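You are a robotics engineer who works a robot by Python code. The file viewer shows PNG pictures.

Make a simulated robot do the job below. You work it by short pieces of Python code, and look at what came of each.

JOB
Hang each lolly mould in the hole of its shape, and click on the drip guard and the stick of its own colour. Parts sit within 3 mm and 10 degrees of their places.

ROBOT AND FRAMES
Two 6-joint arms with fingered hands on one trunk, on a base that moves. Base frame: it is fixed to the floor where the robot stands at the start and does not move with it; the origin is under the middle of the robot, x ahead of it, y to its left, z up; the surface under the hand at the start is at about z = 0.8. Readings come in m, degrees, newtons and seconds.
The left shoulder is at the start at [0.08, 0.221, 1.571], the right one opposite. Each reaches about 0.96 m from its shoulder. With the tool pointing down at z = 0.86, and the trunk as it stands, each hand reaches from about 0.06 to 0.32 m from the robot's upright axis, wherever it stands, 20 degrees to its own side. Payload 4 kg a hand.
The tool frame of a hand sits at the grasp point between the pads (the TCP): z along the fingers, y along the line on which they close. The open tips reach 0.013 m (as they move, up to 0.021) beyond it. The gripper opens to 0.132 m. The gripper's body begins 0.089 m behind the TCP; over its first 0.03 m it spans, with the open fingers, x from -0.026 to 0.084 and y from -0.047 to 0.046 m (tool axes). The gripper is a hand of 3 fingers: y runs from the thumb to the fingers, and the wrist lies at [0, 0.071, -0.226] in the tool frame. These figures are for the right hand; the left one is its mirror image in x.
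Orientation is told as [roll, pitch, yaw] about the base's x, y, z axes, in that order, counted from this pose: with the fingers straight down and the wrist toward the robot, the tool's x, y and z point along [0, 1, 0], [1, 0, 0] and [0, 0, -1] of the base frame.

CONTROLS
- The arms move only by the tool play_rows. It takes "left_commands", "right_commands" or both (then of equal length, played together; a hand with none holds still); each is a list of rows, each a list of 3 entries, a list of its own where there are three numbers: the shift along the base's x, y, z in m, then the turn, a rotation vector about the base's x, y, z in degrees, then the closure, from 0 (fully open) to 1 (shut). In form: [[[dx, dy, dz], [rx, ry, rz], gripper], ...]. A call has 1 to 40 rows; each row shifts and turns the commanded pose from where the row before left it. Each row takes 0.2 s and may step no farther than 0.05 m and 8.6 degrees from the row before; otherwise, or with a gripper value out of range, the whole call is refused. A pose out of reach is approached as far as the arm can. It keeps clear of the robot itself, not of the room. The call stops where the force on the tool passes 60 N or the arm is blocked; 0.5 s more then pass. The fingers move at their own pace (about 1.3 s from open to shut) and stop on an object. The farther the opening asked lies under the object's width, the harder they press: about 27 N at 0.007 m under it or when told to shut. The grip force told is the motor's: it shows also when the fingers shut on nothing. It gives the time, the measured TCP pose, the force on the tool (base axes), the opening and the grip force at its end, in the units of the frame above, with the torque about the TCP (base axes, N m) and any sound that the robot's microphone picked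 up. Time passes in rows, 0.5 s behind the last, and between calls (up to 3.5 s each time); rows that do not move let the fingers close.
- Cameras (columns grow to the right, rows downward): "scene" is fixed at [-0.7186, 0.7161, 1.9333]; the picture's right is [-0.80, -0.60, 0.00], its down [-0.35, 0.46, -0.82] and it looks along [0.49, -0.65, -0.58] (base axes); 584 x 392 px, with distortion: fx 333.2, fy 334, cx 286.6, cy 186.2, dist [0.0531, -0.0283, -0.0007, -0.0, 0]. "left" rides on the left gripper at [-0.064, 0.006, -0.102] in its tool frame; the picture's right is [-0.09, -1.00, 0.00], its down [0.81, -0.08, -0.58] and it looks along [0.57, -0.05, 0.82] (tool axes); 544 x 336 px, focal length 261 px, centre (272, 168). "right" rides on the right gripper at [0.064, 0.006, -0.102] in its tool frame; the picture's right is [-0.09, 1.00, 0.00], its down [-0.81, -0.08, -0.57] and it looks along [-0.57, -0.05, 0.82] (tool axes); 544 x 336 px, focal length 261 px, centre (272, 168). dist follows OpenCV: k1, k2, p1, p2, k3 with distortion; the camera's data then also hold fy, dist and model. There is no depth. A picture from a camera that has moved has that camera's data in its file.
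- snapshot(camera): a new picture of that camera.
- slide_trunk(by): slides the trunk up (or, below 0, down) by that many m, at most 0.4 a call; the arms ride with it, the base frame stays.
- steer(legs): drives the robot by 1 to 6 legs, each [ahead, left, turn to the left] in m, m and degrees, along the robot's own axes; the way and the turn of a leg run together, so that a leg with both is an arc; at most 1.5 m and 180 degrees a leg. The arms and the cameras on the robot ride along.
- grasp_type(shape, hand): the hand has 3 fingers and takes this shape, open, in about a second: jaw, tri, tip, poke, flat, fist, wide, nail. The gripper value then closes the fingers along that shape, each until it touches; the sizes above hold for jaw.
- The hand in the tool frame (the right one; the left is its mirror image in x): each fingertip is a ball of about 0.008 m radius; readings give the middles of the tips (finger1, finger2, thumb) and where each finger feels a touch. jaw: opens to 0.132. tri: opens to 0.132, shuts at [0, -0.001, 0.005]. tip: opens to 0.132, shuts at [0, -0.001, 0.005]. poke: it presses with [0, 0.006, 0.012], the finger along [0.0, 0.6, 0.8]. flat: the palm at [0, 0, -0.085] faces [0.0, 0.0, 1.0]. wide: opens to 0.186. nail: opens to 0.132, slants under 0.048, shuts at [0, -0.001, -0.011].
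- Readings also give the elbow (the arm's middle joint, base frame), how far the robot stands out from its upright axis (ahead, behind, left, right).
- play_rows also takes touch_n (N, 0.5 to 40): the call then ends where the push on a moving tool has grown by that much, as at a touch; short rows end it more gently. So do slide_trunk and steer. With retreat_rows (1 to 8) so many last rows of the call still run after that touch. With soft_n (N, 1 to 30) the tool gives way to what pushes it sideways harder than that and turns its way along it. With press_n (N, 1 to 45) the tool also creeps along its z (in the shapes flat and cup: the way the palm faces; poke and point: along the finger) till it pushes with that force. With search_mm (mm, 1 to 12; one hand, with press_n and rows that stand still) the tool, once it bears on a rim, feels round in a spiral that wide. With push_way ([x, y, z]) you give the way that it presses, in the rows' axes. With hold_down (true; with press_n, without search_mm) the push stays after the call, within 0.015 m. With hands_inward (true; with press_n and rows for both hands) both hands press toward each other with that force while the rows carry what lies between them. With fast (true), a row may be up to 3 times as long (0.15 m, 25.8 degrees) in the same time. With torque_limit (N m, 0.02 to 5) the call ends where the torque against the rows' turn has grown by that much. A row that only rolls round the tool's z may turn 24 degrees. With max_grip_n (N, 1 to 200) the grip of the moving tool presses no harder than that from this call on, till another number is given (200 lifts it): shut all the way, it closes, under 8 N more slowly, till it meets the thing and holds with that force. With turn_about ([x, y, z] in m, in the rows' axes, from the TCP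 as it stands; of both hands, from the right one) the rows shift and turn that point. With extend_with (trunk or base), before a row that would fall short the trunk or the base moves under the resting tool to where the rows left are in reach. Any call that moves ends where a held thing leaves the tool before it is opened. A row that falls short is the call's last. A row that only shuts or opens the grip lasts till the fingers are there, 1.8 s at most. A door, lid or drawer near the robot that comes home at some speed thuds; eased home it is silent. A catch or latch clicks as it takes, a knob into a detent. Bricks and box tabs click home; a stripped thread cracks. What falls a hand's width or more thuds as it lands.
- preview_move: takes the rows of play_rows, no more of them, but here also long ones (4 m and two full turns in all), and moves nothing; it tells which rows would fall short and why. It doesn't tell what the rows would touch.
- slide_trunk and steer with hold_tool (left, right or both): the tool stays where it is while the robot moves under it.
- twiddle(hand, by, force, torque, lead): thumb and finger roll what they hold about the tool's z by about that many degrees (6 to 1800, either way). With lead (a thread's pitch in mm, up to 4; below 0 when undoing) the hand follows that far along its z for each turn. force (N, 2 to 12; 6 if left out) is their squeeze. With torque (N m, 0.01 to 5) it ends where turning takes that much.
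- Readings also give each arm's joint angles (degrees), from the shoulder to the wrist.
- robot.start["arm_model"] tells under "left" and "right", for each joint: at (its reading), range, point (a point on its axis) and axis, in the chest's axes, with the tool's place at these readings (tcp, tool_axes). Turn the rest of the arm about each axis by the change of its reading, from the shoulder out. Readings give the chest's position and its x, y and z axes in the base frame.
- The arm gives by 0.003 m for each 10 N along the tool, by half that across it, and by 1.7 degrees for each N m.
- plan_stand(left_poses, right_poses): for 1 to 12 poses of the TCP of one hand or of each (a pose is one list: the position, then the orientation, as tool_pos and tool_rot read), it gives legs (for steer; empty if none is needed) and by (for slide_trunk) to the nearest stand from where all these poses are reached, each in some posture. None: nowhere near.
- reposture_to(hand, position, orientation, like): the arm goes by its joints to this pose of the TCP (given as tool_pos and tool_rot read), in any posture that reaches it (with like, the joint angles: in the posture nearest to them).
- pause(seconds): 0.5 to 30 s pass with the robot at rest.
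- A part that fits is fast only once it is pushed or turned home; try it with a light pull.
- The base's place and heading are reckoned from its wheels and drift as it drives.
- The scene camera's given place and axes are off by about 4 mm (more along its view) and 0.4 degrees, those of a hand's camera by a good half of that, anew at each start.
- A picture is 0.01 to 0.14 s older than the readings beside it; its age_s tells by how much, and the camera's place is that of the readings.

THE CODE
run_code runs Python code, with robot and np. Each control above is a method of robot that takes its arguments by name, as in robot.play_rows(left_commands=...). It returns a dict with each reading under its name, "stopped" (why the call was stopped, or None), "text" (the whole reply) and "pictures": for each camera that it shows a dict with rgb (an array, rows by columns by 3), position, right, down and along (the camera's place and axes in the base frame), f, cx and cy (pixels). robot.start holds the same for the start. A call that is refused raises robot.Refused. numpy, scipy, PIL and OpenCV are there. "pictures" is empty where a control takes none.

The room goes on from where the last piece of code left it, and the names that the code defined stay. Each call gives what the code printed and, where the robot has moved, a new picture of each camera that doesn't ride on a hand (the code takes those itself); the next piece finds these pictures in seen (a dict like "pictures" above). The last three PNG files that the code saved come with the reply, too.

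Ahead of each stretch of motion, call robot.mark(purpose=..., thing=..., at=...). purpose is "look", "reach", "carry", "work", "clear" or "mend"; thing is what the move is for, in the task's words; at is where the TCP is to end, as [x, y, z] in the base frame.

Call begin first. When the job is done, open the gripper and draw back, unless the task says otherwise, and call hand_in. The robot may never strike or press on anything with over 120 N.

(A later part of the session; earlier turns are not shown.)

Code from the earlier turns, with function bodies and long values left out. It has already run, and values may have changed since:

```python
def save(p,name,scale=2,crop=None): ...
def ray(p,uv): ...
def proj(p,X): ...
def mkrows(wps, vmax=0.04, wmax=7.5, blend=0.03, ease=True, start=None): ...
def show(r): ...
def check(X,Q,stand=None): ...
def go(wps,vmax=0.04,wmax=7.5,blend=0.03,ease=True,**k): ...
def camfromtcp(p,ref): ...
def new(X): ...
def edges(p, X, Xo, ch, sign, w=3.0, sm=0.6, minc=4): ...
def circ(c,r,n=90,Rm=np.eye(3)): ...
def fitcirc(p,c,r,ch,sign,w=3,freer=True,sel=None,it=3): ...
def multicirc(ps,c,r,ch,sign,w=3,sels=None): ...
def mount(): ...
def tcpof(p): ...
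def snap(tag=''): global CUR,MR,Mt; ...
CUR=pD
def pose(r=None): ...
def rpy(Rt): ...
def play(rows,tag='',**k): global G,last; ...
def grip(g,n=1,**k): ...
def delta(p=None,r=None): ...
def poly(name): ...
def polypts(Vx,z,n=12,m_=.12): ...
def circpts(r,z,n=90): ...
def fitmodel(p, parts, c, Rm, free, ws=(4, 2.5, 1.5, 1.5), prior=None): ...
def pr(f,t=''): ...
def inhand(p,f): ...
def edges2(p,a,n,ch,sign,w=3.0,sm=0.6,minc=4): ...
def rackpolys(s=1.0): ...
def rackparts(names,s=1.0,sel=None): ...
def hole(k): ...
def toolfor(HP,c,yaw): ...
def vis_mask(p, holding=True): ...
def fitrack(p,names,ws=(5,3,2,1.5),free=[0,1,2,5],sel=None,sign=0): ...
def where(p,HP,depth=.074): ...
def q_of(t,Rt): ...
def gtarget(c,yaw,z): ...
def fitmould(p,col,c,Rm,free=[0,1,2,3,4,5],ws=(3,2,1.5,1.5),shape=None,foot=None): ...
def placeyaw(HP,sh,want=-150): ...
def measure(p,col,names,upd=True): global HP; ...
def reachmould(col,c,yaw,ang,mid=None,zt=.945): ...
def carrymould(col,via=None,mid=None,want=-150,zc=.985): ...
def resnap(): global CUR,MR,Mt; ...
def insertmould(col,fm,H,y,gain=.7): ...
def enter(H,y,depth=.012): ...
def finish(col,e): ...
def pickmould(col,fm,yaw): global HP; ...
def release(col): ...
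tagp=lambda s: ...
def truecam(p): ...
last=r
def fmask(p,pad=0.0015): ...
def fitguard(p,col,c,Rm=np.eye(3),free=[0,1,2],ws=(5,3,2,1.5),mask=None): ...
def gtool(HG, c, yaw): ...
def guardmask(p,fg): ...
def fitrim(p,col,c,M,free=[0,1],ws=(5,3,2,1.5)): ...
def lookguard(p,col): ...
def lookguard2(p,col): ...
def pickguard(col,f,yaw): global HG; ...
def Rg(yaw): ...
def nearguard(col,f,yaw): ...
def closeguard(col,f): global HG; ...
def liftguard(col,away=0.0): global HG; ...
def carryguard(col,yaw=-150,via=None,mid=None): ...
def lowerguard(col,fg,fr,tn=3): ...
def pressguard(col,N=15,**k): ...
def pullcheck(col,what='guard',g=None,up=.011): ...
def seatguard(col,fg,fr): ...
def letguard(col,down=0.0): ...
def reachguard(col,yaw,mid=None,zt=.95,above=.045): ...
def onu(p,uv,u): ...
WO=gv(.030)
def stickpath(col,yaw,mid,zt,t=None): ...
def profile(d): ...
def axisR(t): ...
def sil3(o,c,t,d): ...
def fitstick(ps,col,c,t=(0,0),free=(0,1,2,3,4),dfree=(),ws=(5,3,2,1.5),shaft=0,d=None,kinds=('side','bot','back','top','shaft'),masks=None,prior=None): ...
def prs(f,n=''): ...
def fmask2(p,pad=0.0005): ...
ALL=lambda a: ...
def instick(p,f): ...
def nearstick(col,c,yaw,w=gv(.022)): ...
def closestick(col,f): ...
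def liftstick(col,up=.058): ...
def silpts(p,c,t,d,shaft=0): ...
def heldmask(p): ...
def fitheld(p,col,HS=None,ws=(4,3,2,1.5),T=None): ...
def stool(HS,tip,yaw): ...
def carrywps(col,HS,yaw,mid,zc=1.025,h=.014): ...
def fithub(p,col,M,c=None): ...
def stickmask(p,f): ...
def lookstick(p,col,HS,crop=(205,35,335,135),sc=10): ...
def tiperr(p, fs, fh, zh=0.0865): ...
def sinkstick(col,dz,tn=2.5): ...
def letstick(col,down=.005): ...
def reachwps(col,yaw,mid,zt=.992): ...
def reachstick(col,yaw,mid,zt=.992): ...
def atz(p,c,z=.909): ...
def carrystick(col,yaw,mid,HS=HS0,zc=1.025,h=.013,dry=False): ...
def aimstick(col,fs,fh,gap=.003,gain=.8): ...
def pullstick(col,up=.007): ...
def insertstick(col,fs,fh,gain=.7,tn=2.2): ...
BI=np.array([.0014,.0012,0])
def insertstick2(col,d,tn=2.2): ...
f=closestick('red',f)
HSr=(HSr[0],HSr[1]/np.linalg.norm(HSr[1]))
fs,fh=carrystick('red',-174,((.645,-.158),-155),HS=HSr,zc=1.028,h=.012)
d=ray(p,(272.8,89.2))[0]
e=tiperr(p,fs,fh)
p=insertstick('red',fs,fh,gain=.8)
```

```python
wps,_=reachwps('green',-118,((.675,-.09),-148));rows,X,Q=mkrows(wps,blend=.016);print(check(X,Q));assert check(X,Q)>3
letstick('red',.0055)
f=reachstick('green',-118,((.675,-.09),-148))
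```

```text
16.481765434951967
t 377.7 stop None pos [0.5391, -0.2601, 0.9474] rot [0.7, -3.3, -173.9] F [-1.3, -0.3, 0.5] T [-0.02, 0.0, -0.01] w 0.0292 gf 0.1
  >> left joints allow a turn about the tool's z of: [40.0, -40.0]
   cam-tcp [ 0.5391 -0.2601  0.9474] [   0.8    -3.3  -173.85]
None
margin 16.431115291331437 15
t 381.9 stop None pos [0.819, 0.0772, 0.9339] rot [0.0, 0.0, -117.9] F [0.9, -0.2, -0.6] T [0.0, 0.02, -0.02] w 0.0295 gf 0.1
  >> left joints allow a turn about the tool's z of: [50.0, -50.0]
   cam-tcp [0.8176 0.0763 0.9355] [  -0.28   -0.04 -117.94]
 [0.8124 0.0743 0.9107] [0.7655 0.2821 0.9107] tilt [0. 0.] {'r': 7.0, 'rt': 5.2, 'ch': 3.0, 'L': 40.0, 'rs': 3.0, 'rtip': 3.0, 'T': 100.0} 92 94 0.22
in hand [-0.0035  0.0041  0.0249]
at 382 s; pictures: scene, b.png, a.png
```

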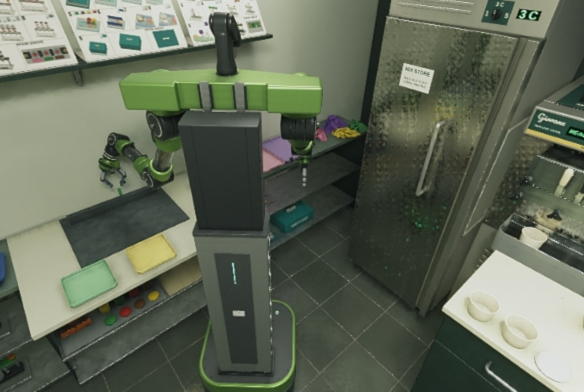

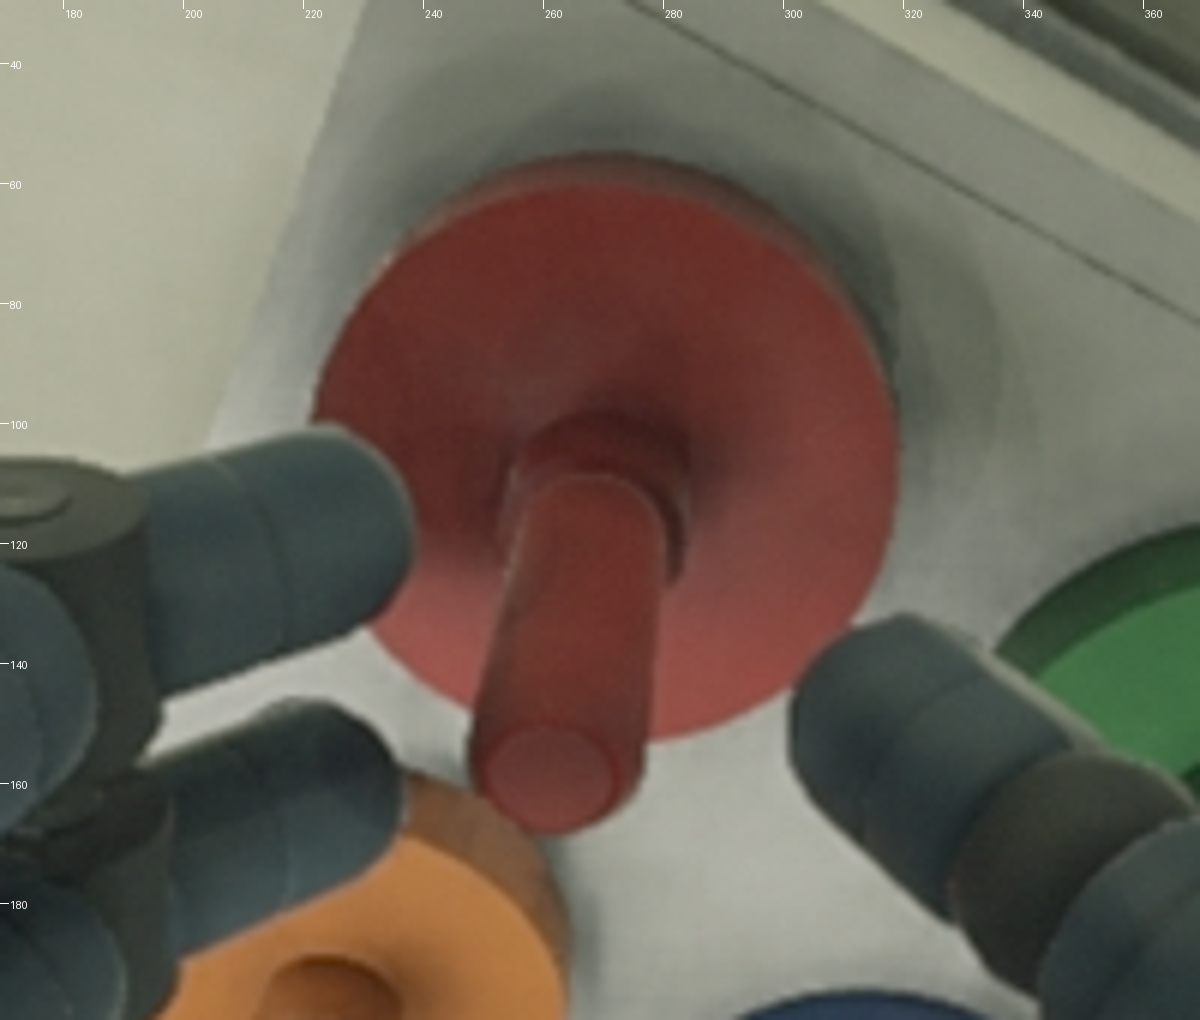

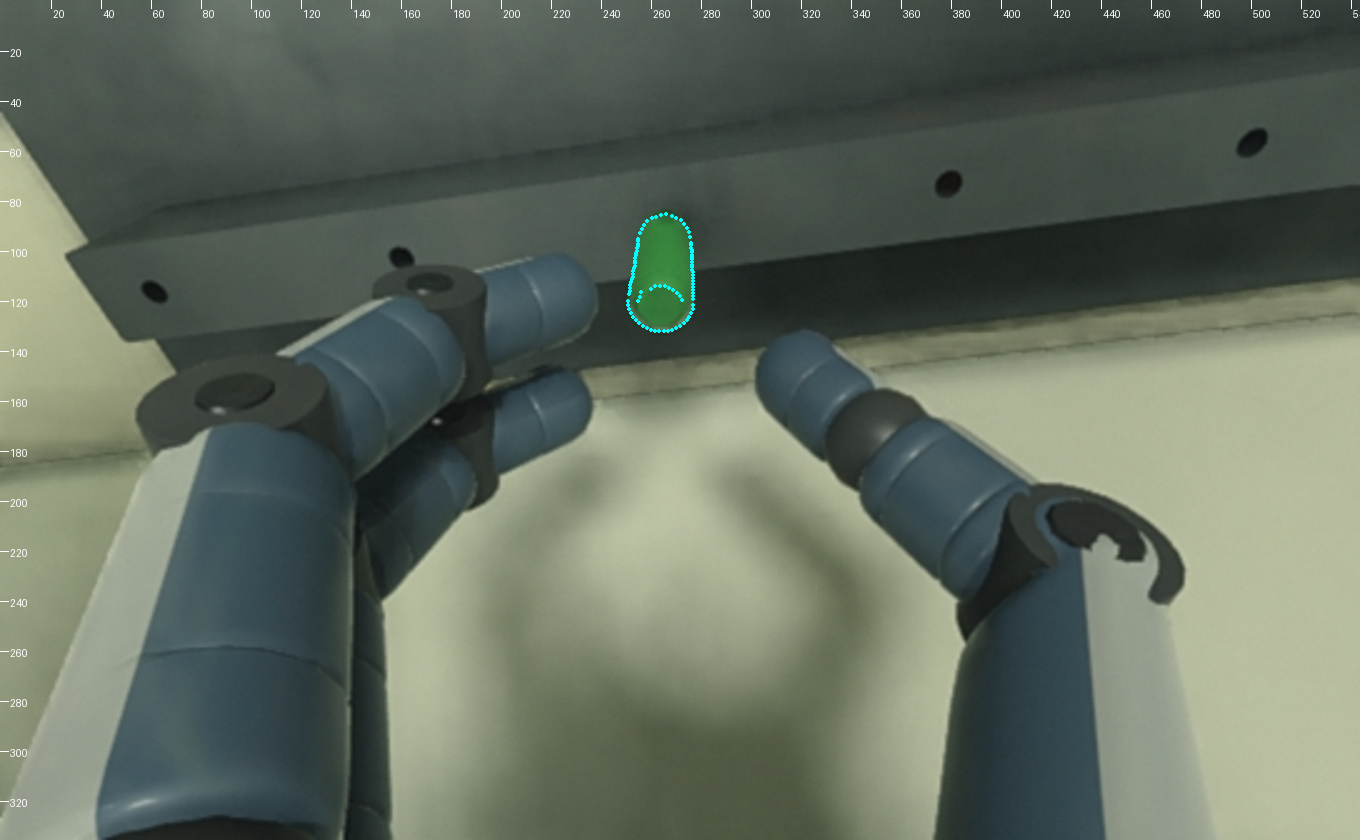

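```python
f=nearstick('green',atz(CUR,f['c'],.910)+BI*.7,-118)
f=closestick('green',f)
```

```text
t 383.4 stop None pos [0.8173, 0.0817, 0.9004] rot [0.4, 0.2, -117.9] F [-0.4, -0.2, 0.2] T [0.04, 0.04, 0.02] w 0.0204 gf 0.2
  >> left joints allow a turn about the tool's z of: [50.0, -80.0]
   cam-tcp [0.8179 0.0808 0.9013] [   0.47    0.15 -117.91]
 [0.815  0.0752 0.9087] [0.7678 0.2836 0.9087] tilt [0. 0.] {'r': 7.0, 'rt': 5.2, 'ch': 3.0, 'L': 40.0, 'rs': 3.0, 'rtip': 3.0, 'T': 100.0} 53 62 0.25
in hand [ 0.0001  0.0063 -0.0075] [[-0.0123, 0.0159, 0.0042], [0.0125, 0.0172, 0.0047], [0.0002, -0.0165, 0.0028]] None
t 385.2 stop None pos [0.8181, 0.0784, 0.9002] rot [0.4, 0.1, -117.9] F [0.3, -0.4, -0.1] T [-0.02, 0.01, 0.0] w 0.0066 gf 9.0
  >> left joints allow a turn about the tool's z of: [50.0, -80.0]
   cam-tcp [0.8173 0.0783 0.9012] [   0.47    0.18 -117.9 ]
 [0.8157 0.0745 0.9063] [0.7686 0.2831 0.9063] tilt [0. 0.] {'r': 7.0, 'rt': 5.2, 'ch': 3.0, 'L': 40.0, 'rs': 3.0, 'rtip': 3.0, 'T': 100.0} 25 29 0.16
in hand [ 0.0004  0.004  -0.0051] [[-0.0111, 0.0095, 0.0051], [0.0111, 0.0091, 0.0042], [-0.0002, -0.0099, 0.0029]] [[-0.0057, 0.0066, 0.0052], [0.0059, 0.006, 0.0038], [0.0002, -0.0025, 0.0033]]
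at 385 s; pictures: scene, a.png
```

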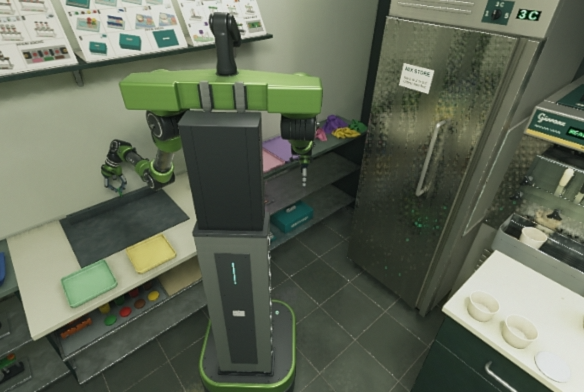

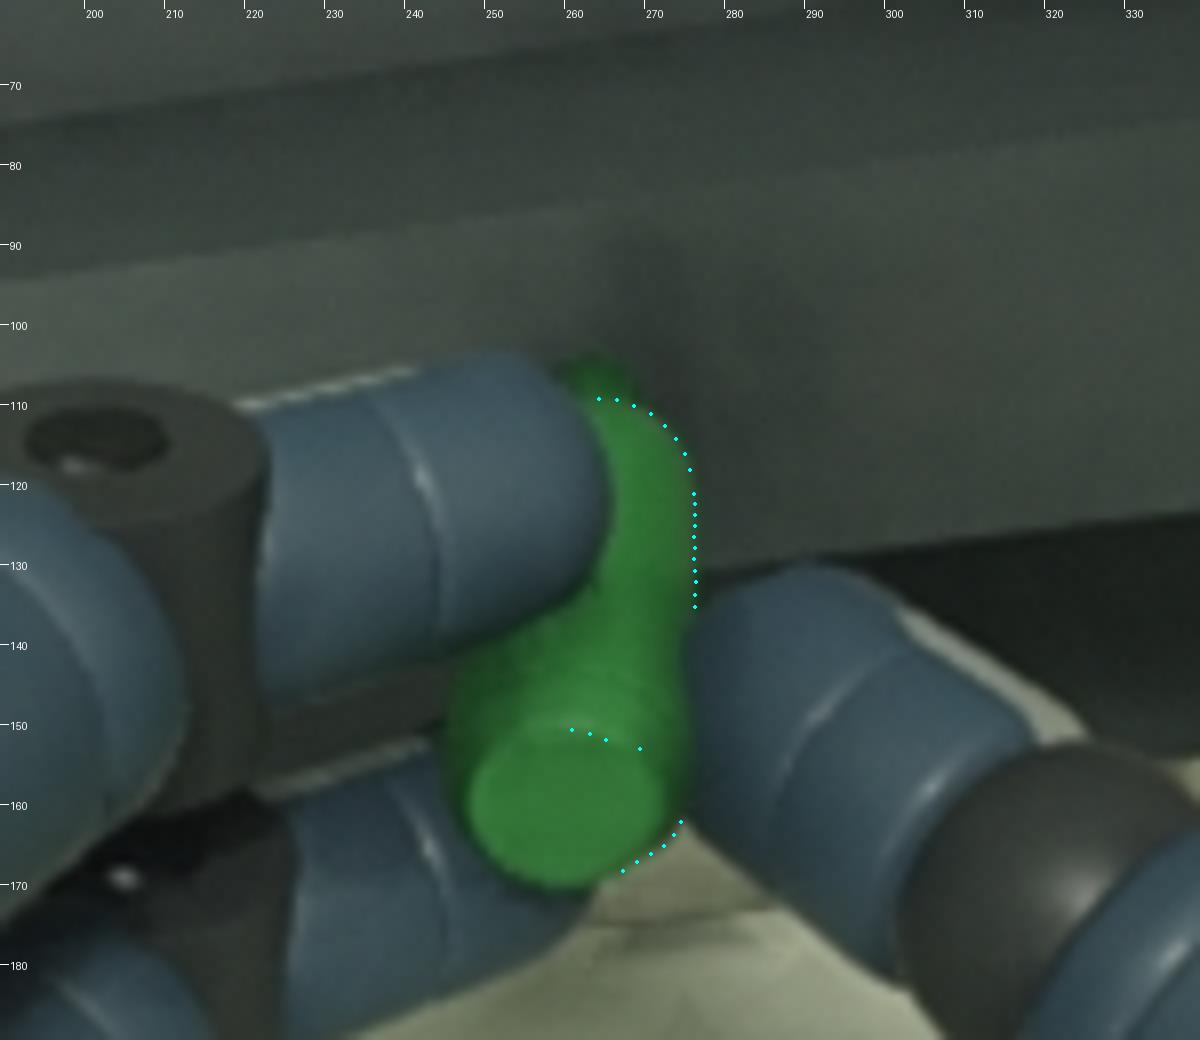

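```python
HSg=(np.array([-.0005,.0052,-.0075]),np.array([np.radians(.8),np.radians(3.2),-1]));HSg=(HSg[0],HSg[1]/np.linalg.norm(HSg[1]))
for yaw in (-160,-168): carrystick('green',yaw,((.70,-.10),-150),HS=HSg,zc=1.028,h=.012,dry=True)
fs,fh=carrystick('green',-166,((.70,-.10),-150),HS=HSg,zc=1.028,h=.012);print(tiperr(CUR,fs,fh)*1000);print(proj(CUR,fs['tip']),proj(CUR,fh['c']+[0,0,.01]))
```

```text
margin 11.722213816402771 18
margin 14.315345714648814 18
margin 13.793601659742777 18
t 390.2 stop None pos [0.6163, -0.2817, 1.0158] rot [0.8, -3.0, -166.0] F [0.1, -0.4, 0.6] T [0.01, -0.01, 0.0] w 0.0071 gf 7.3
  >> left joints allow a turn about the tool's z of: [50.0, -30.0]
   cam-tcp [ 0.6164 -0.2814  1.0147] [   0.81   -3.08 -166.03]
[[-0.0118, 0.0114, 0.0047], [0.012, 0.0089, 0.0044], [-0.0002, -0.0099, 0.0029]] [[-0.0064, 0.0084, 0.0042], [0.0059, 0.0069, 0.0049], [-0.0001, -0.003, 0.0028]]
stick top [ 0.8  5.8 -5.4] lean [0.3 4. ] tip [ 0.3 -1.1 94.4] world tilt [-1.   0.3] 85 111
guard [ 0.6111 -0.2806  0.9016] yaw 0.00 tilt [0. 0.] {'hole': np.float64(-0.19)} 75 / 137 0.32
guard3 [ 0.6113 -0.2818  0.8991] yaw 0.00 tilt [0. 0.] {'hole': np.float64(0.4)} 97 / 136 0.2
   guard-nominal [0.  0.7 3.5]  tip-hub [ 1.9 -3.4  8.9]
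[ -1.7505   2.4383 -11.6946]
[272.6827  88.087 ] [272.3923  79.3529]
at 390 s; pictures: scene, a.png, b.png
```

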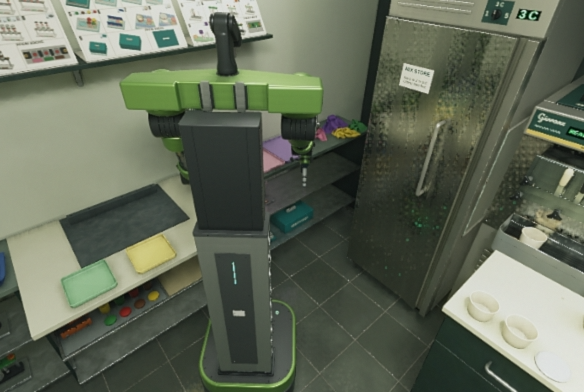

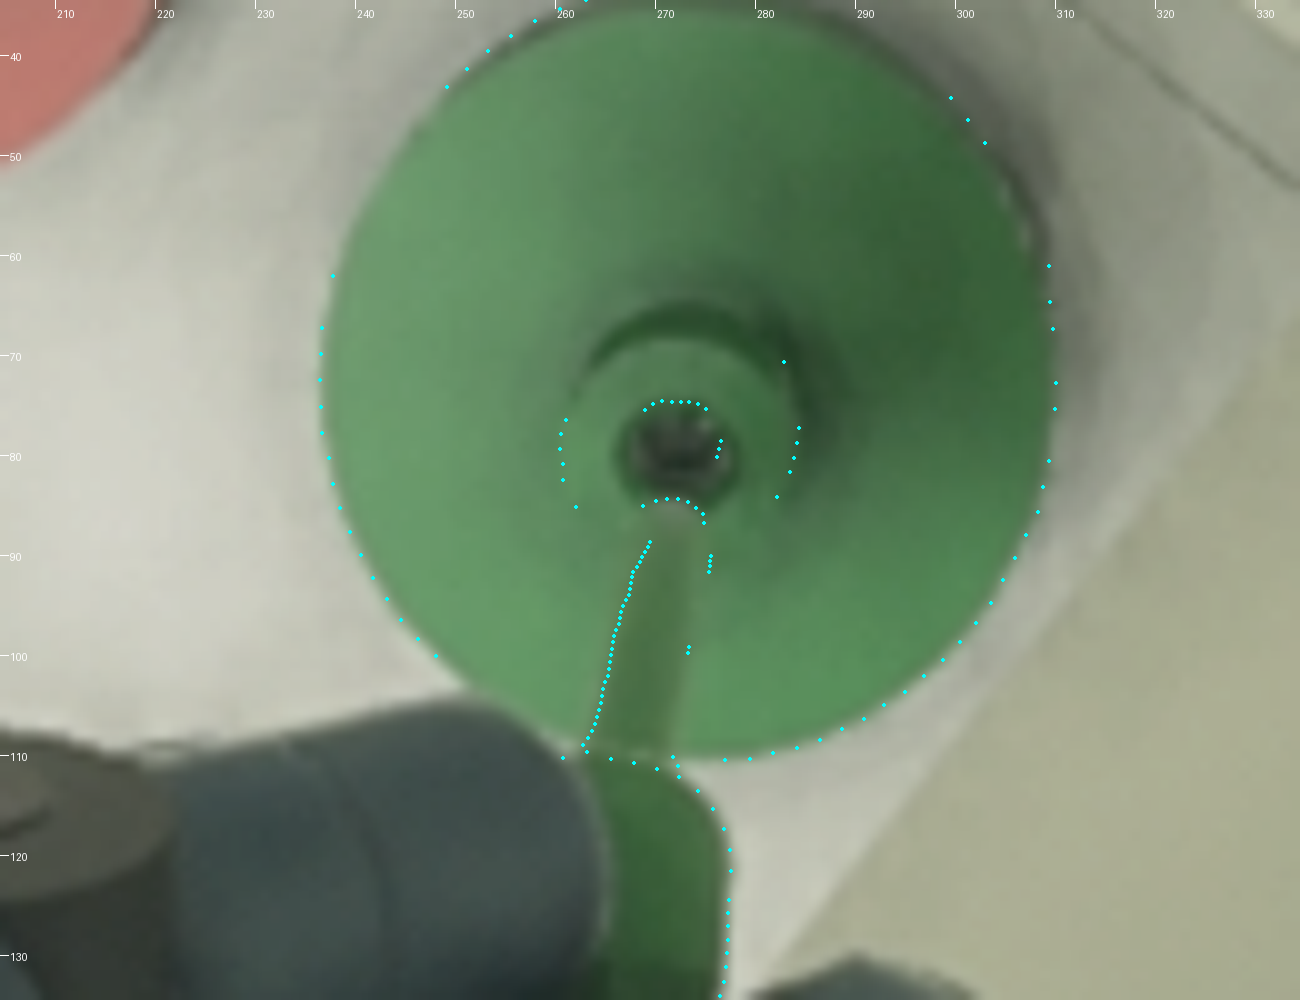

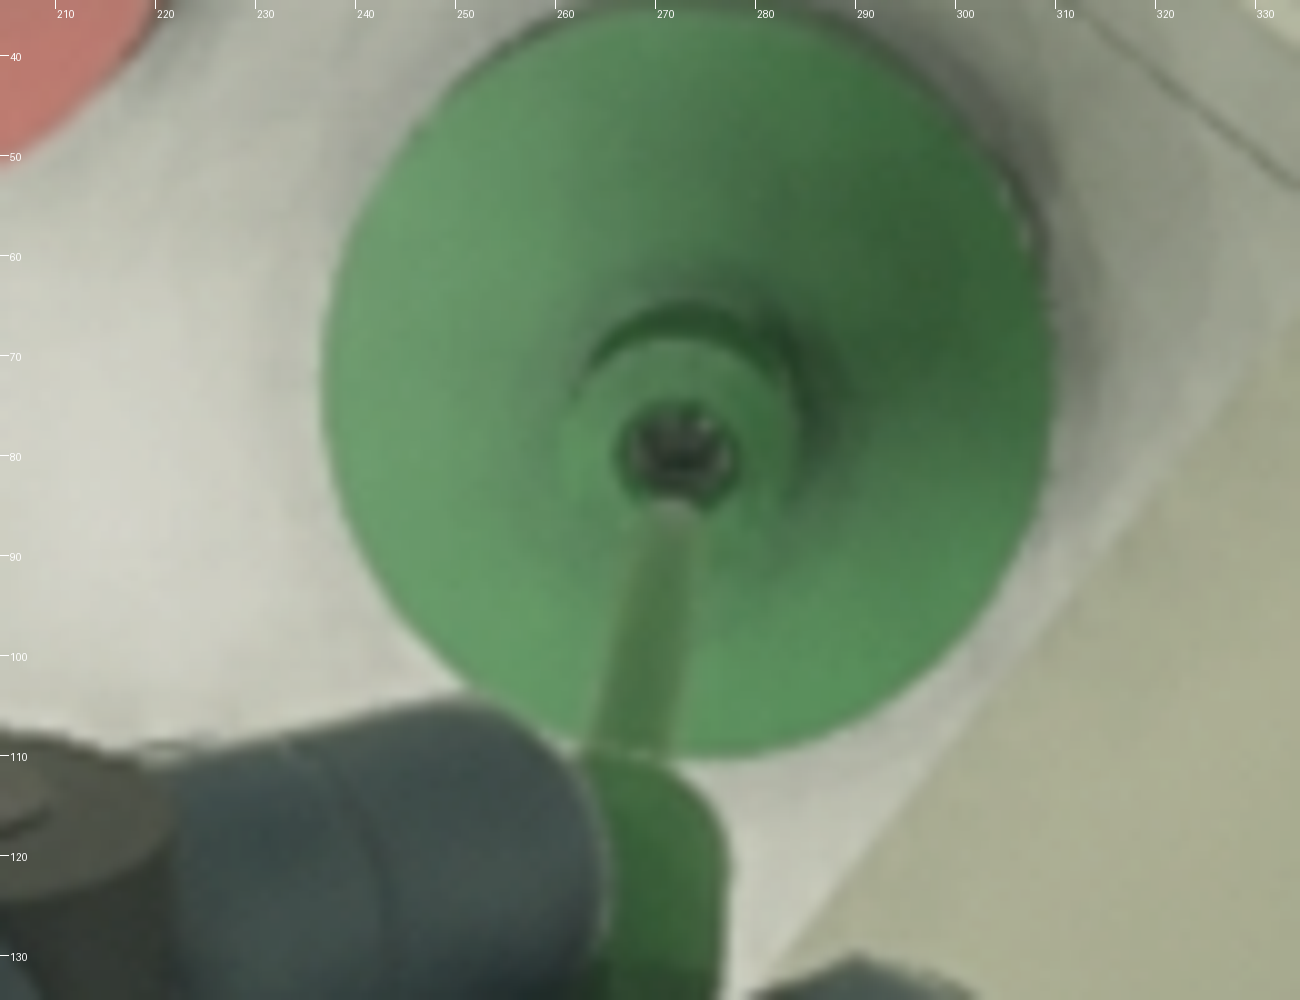

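```python
p=CUR;tiperr.__defaults__=(.0925,)
d=ray(p,(271.3,88.2))[0];fs['tip']=p['position']+d*.2;print(tiperr(p,fs,fh)*1000)
fs['t']=fs['t']*0
fs,fh=aimstick('green',fs,fh,gap=.004,gain=.7);print(proj(CUR,fs['tip']),proj(CUR,fh['c']+[0,0,.01]))
```

```text
[ -0.8505   3.2005 -10.7575]
err [ -0.9   3.2 -10.8] turn [-0.  0.  0.]
t 391.4 stop None pos [0.6144, -0.278, 1.0079] rot [0.8, -3.0, -166.0] F [0.3, -0.3, 0.3] T [-0.01, 0.01, -0.04] w 0.007 gf 7.5
  >> left joints allow a turn about the tool's z of: [50.0, -30.0]
   cam-tcp [ 0.6152 -0.2783  1.0087] [   0.76   -3.13 -166.13]
stick top [ 0.5  5.8 -5.7] lean [0.1 3.9] tip [ 0.4 -1.  94.1] world tilt [-0.9  0.5] 74 110
guard [ 0.6118 -0.2795  0.9016] yaw 0.00 tilt [0. 0.] {'hole': np.float64(-0.62)} 62 / 115 0.32
guard3 [ 0.6119 -0.2791  0.9034] yaw 0.00 tilt [0. 0.] {'hole': np.float64(-0.44)} 70 / 109 0.33
   guard-nominal [0.8 1.8 3.5]  tip-hub [-0.2 -1.4  3.2]
err now [ 0.3  0.9 -4.7]
[272.5446  88.3398] [273.6575  85.3362]
at 391 s; pictures: scene, a.png, b.png
```

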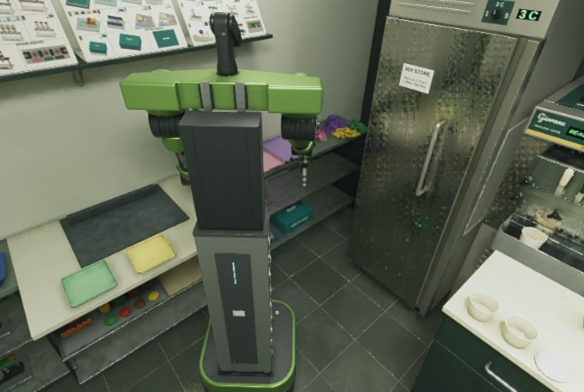

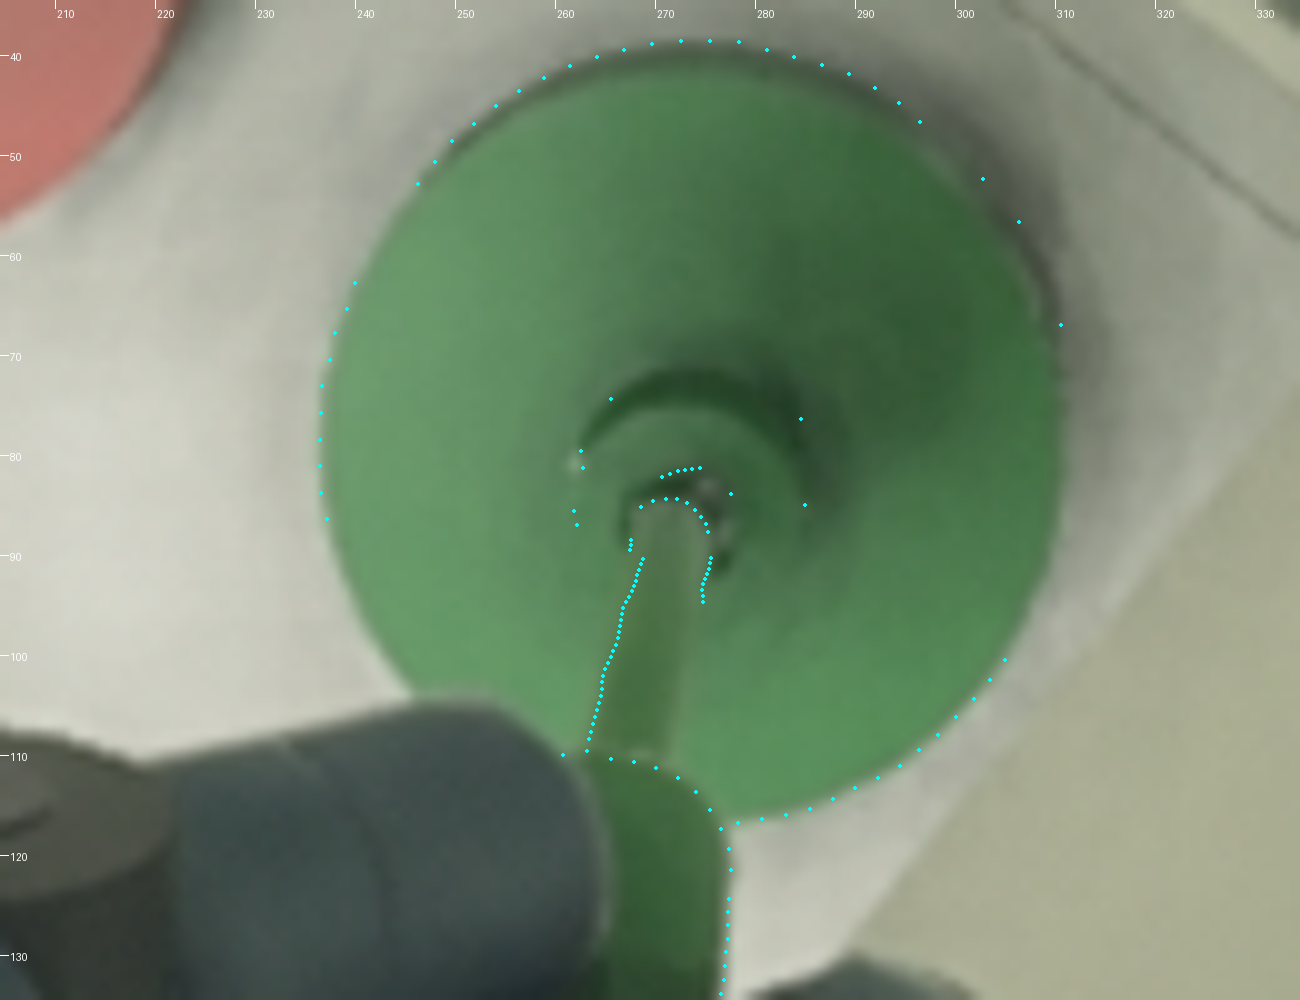

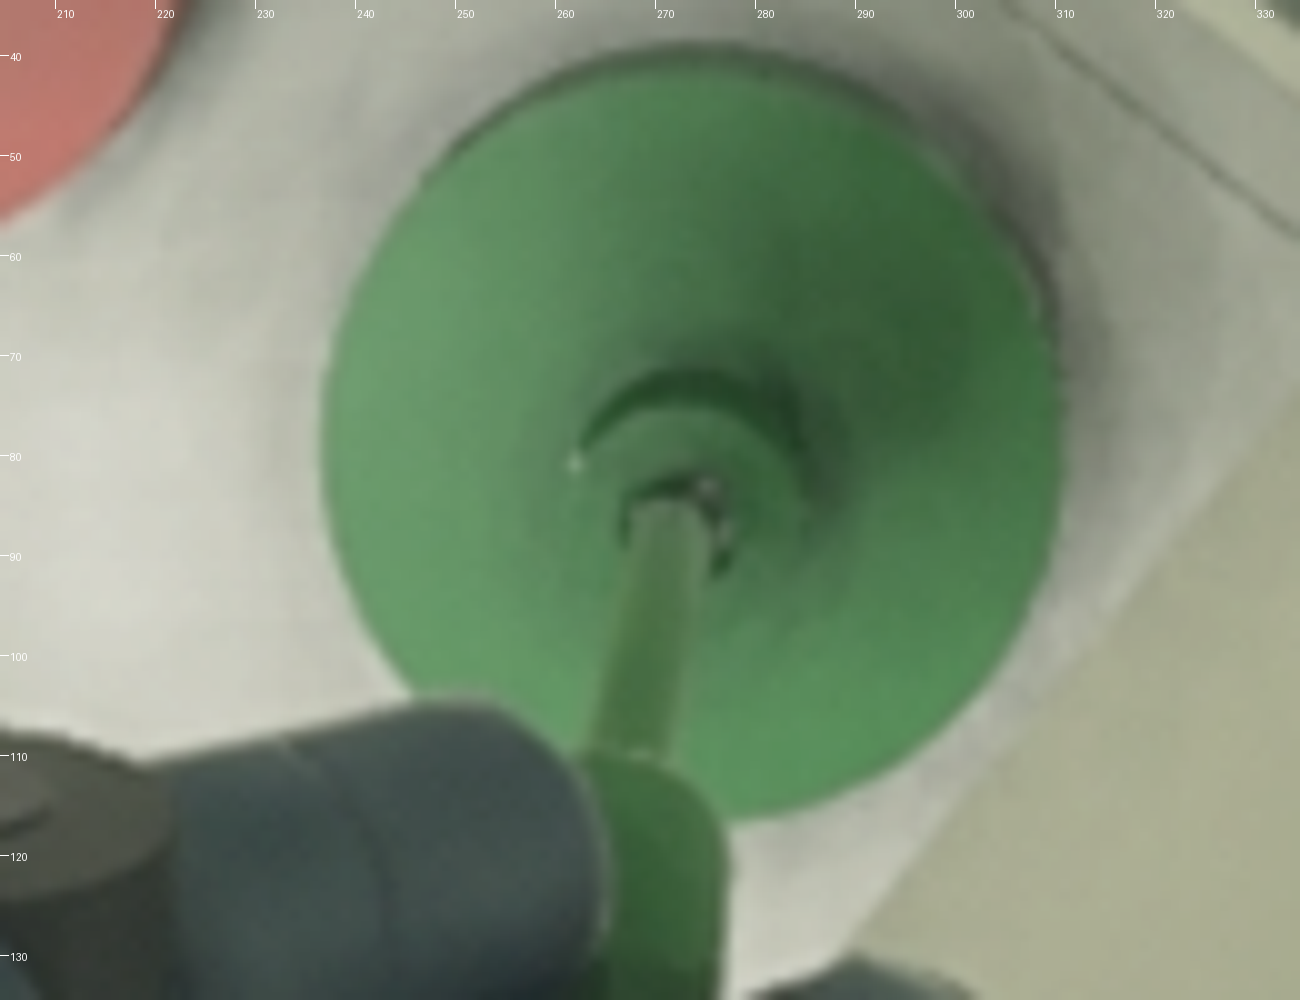

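```python
p=insertstick2('green',(.0005,0))
if 'snap' in last['text']: pullstick('green')
```

```text
t 395.8 stop stopped in row 18 (left hand): the force on the tool changed by as much as was asked; the commanded pose now lies on the row's line, as far along as the tool got pos [0.6176, -0.279, 0.9443] rot [0.8, -3.0, -166.0] F [0.4, -1.7, 1.4] T [-0.04, 0.04, 0.02] w 0.0071 gf 7.1
  >> left joints allow a turn about the tool's z of: [50.0, -40.0] | heard: snap | stopped in row 18 (left hand): the force on the tool changed by as much as was asked; the commanded pose now lies on the row's line, as far along as the tool got
   cam-tcp [ 0.6159 -0.2781  0.9444] [   0.85   -3.15 -165.99]
[[-0.0121, 0.0099, 0.0052], [0.012, 0.0089, 0.0044], [-0.0002, -0.0099, 0.0029]] [[-0.0061, 0.008, 0.0036], [0.0061, 0.007, 0.0046], [0.0003, -0.0035, 0.0027]]
t 396.8 stop None pos [0.6163, -0.2776, 0.9494] rot [0.8, -3.0, -166.0] F [0.0, 0.3, -0.2] T [-0.04, 0.02, 0.01] w 0.007 gf 7.0
  >> left joints allow a turn about the tool's z of: [50.0, -40.0]
   cam-tcp [ 0.6158 -0.2781  0.9506] [   0.84   -2.99 -166.08]
rose [-0.1192 -0.0273  6.2826]
at 397 s; pictures: scene, a.png, b.png
```

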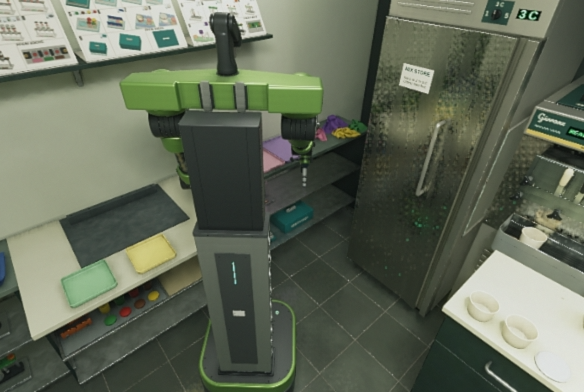

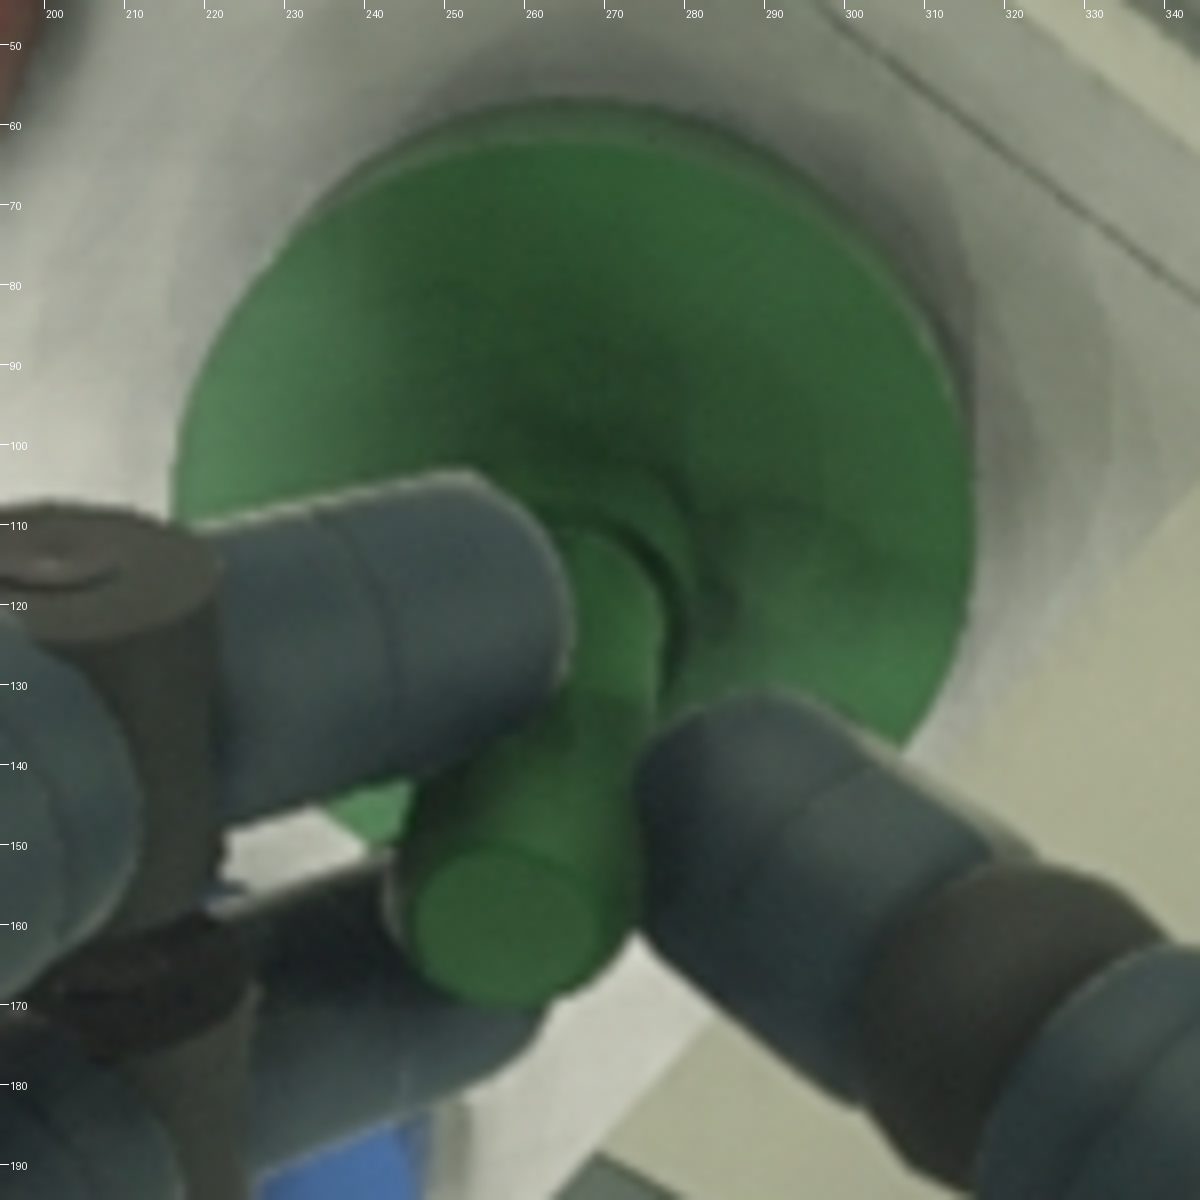

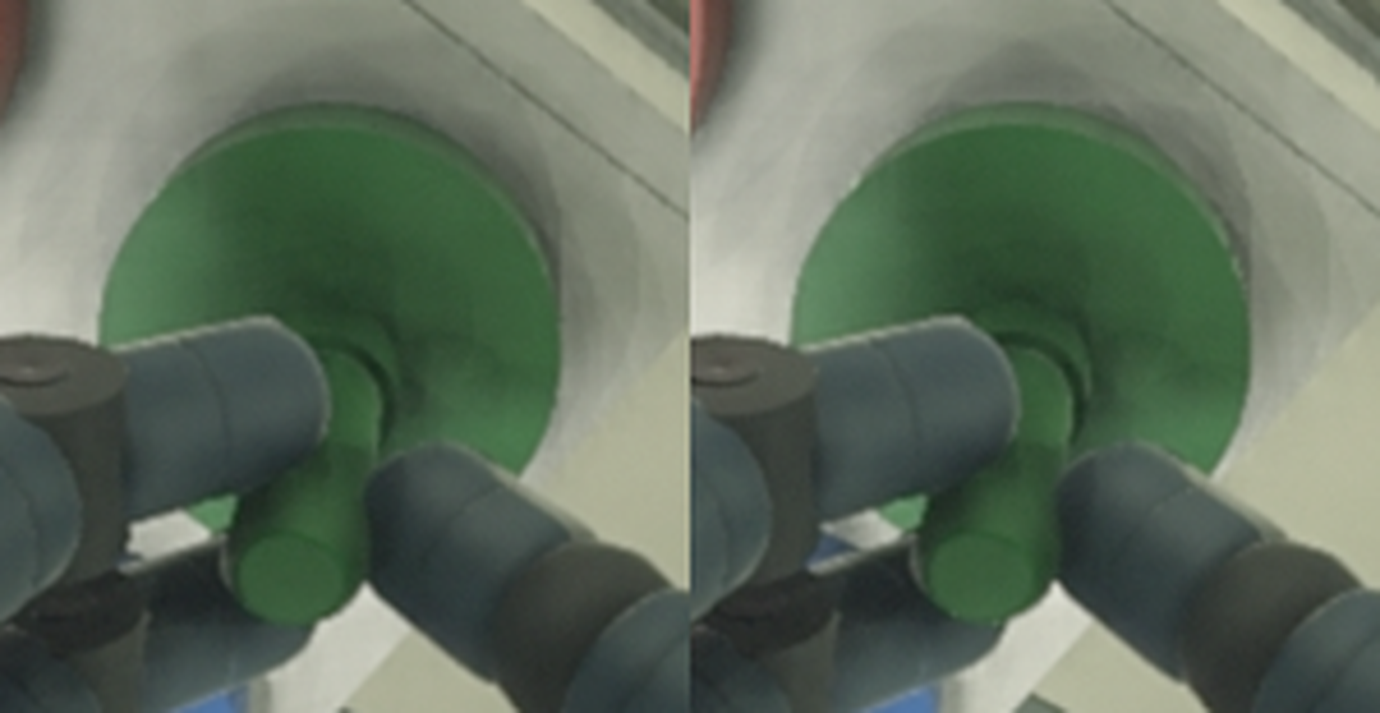

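```python
def backwps(yaw=-185,end=(.595,-.185,1.045)):
    t=pose()[0];return [((t[0],t[1],1.0),None,WO),(end,yaw,0.0)]
for yaw in (-175,-185,-192):
    rows,X,Q=mkrows(backwps(yaw),blend=.016);print(yaw,check(X,Q),len(rows))
rows,X,Q=mkrows(backwps(),blend=.016);assert check(X,Q)>3
letstick('green',.006)
robot.mark(purpose='clear',thing='green stick',at=[.595,-.185,1.045])
p=go(backwps(),vmax=.028,blend=.014,tag='drawn back')
save(p,'a.png',2.6)
```

```text
-175 15.397914026425823 6
-185 18.452268413309554 6
-192 14.799261274777251 7
t 398.3 stop None pos [0.6163, -0.2783, 0.9479] rot [0.8, -3.0, -166.0] F [0.2, 0.6, 0.0] T [-0.01, -0.02, 0.03] w 0.0282 gf 0.1
  >> left joints allow a turn about the tool's z of: [50.0, -40.0]
   cam-tcp [ 0.6165 -0.2786  0.9478] [   0.77   -3.06 -166.07]
None
t 400.5 stop None pos [0.592, -0.1831, 1.0463] rot [0.1, -0.3, 174.9] F [-0.4, 0.7, -0.5] T [0.01, 0.03, -0.01] w 0.1286 gf 0.0
  >> left joints allow a turn about the tool's z of: [20.0, -40.0]
   cam-tcp [ 0.593  -0.1834  1.0468] [  0.1   -0.26 174.83]
at 401 s; pictures: scene, b.png, a.png
```

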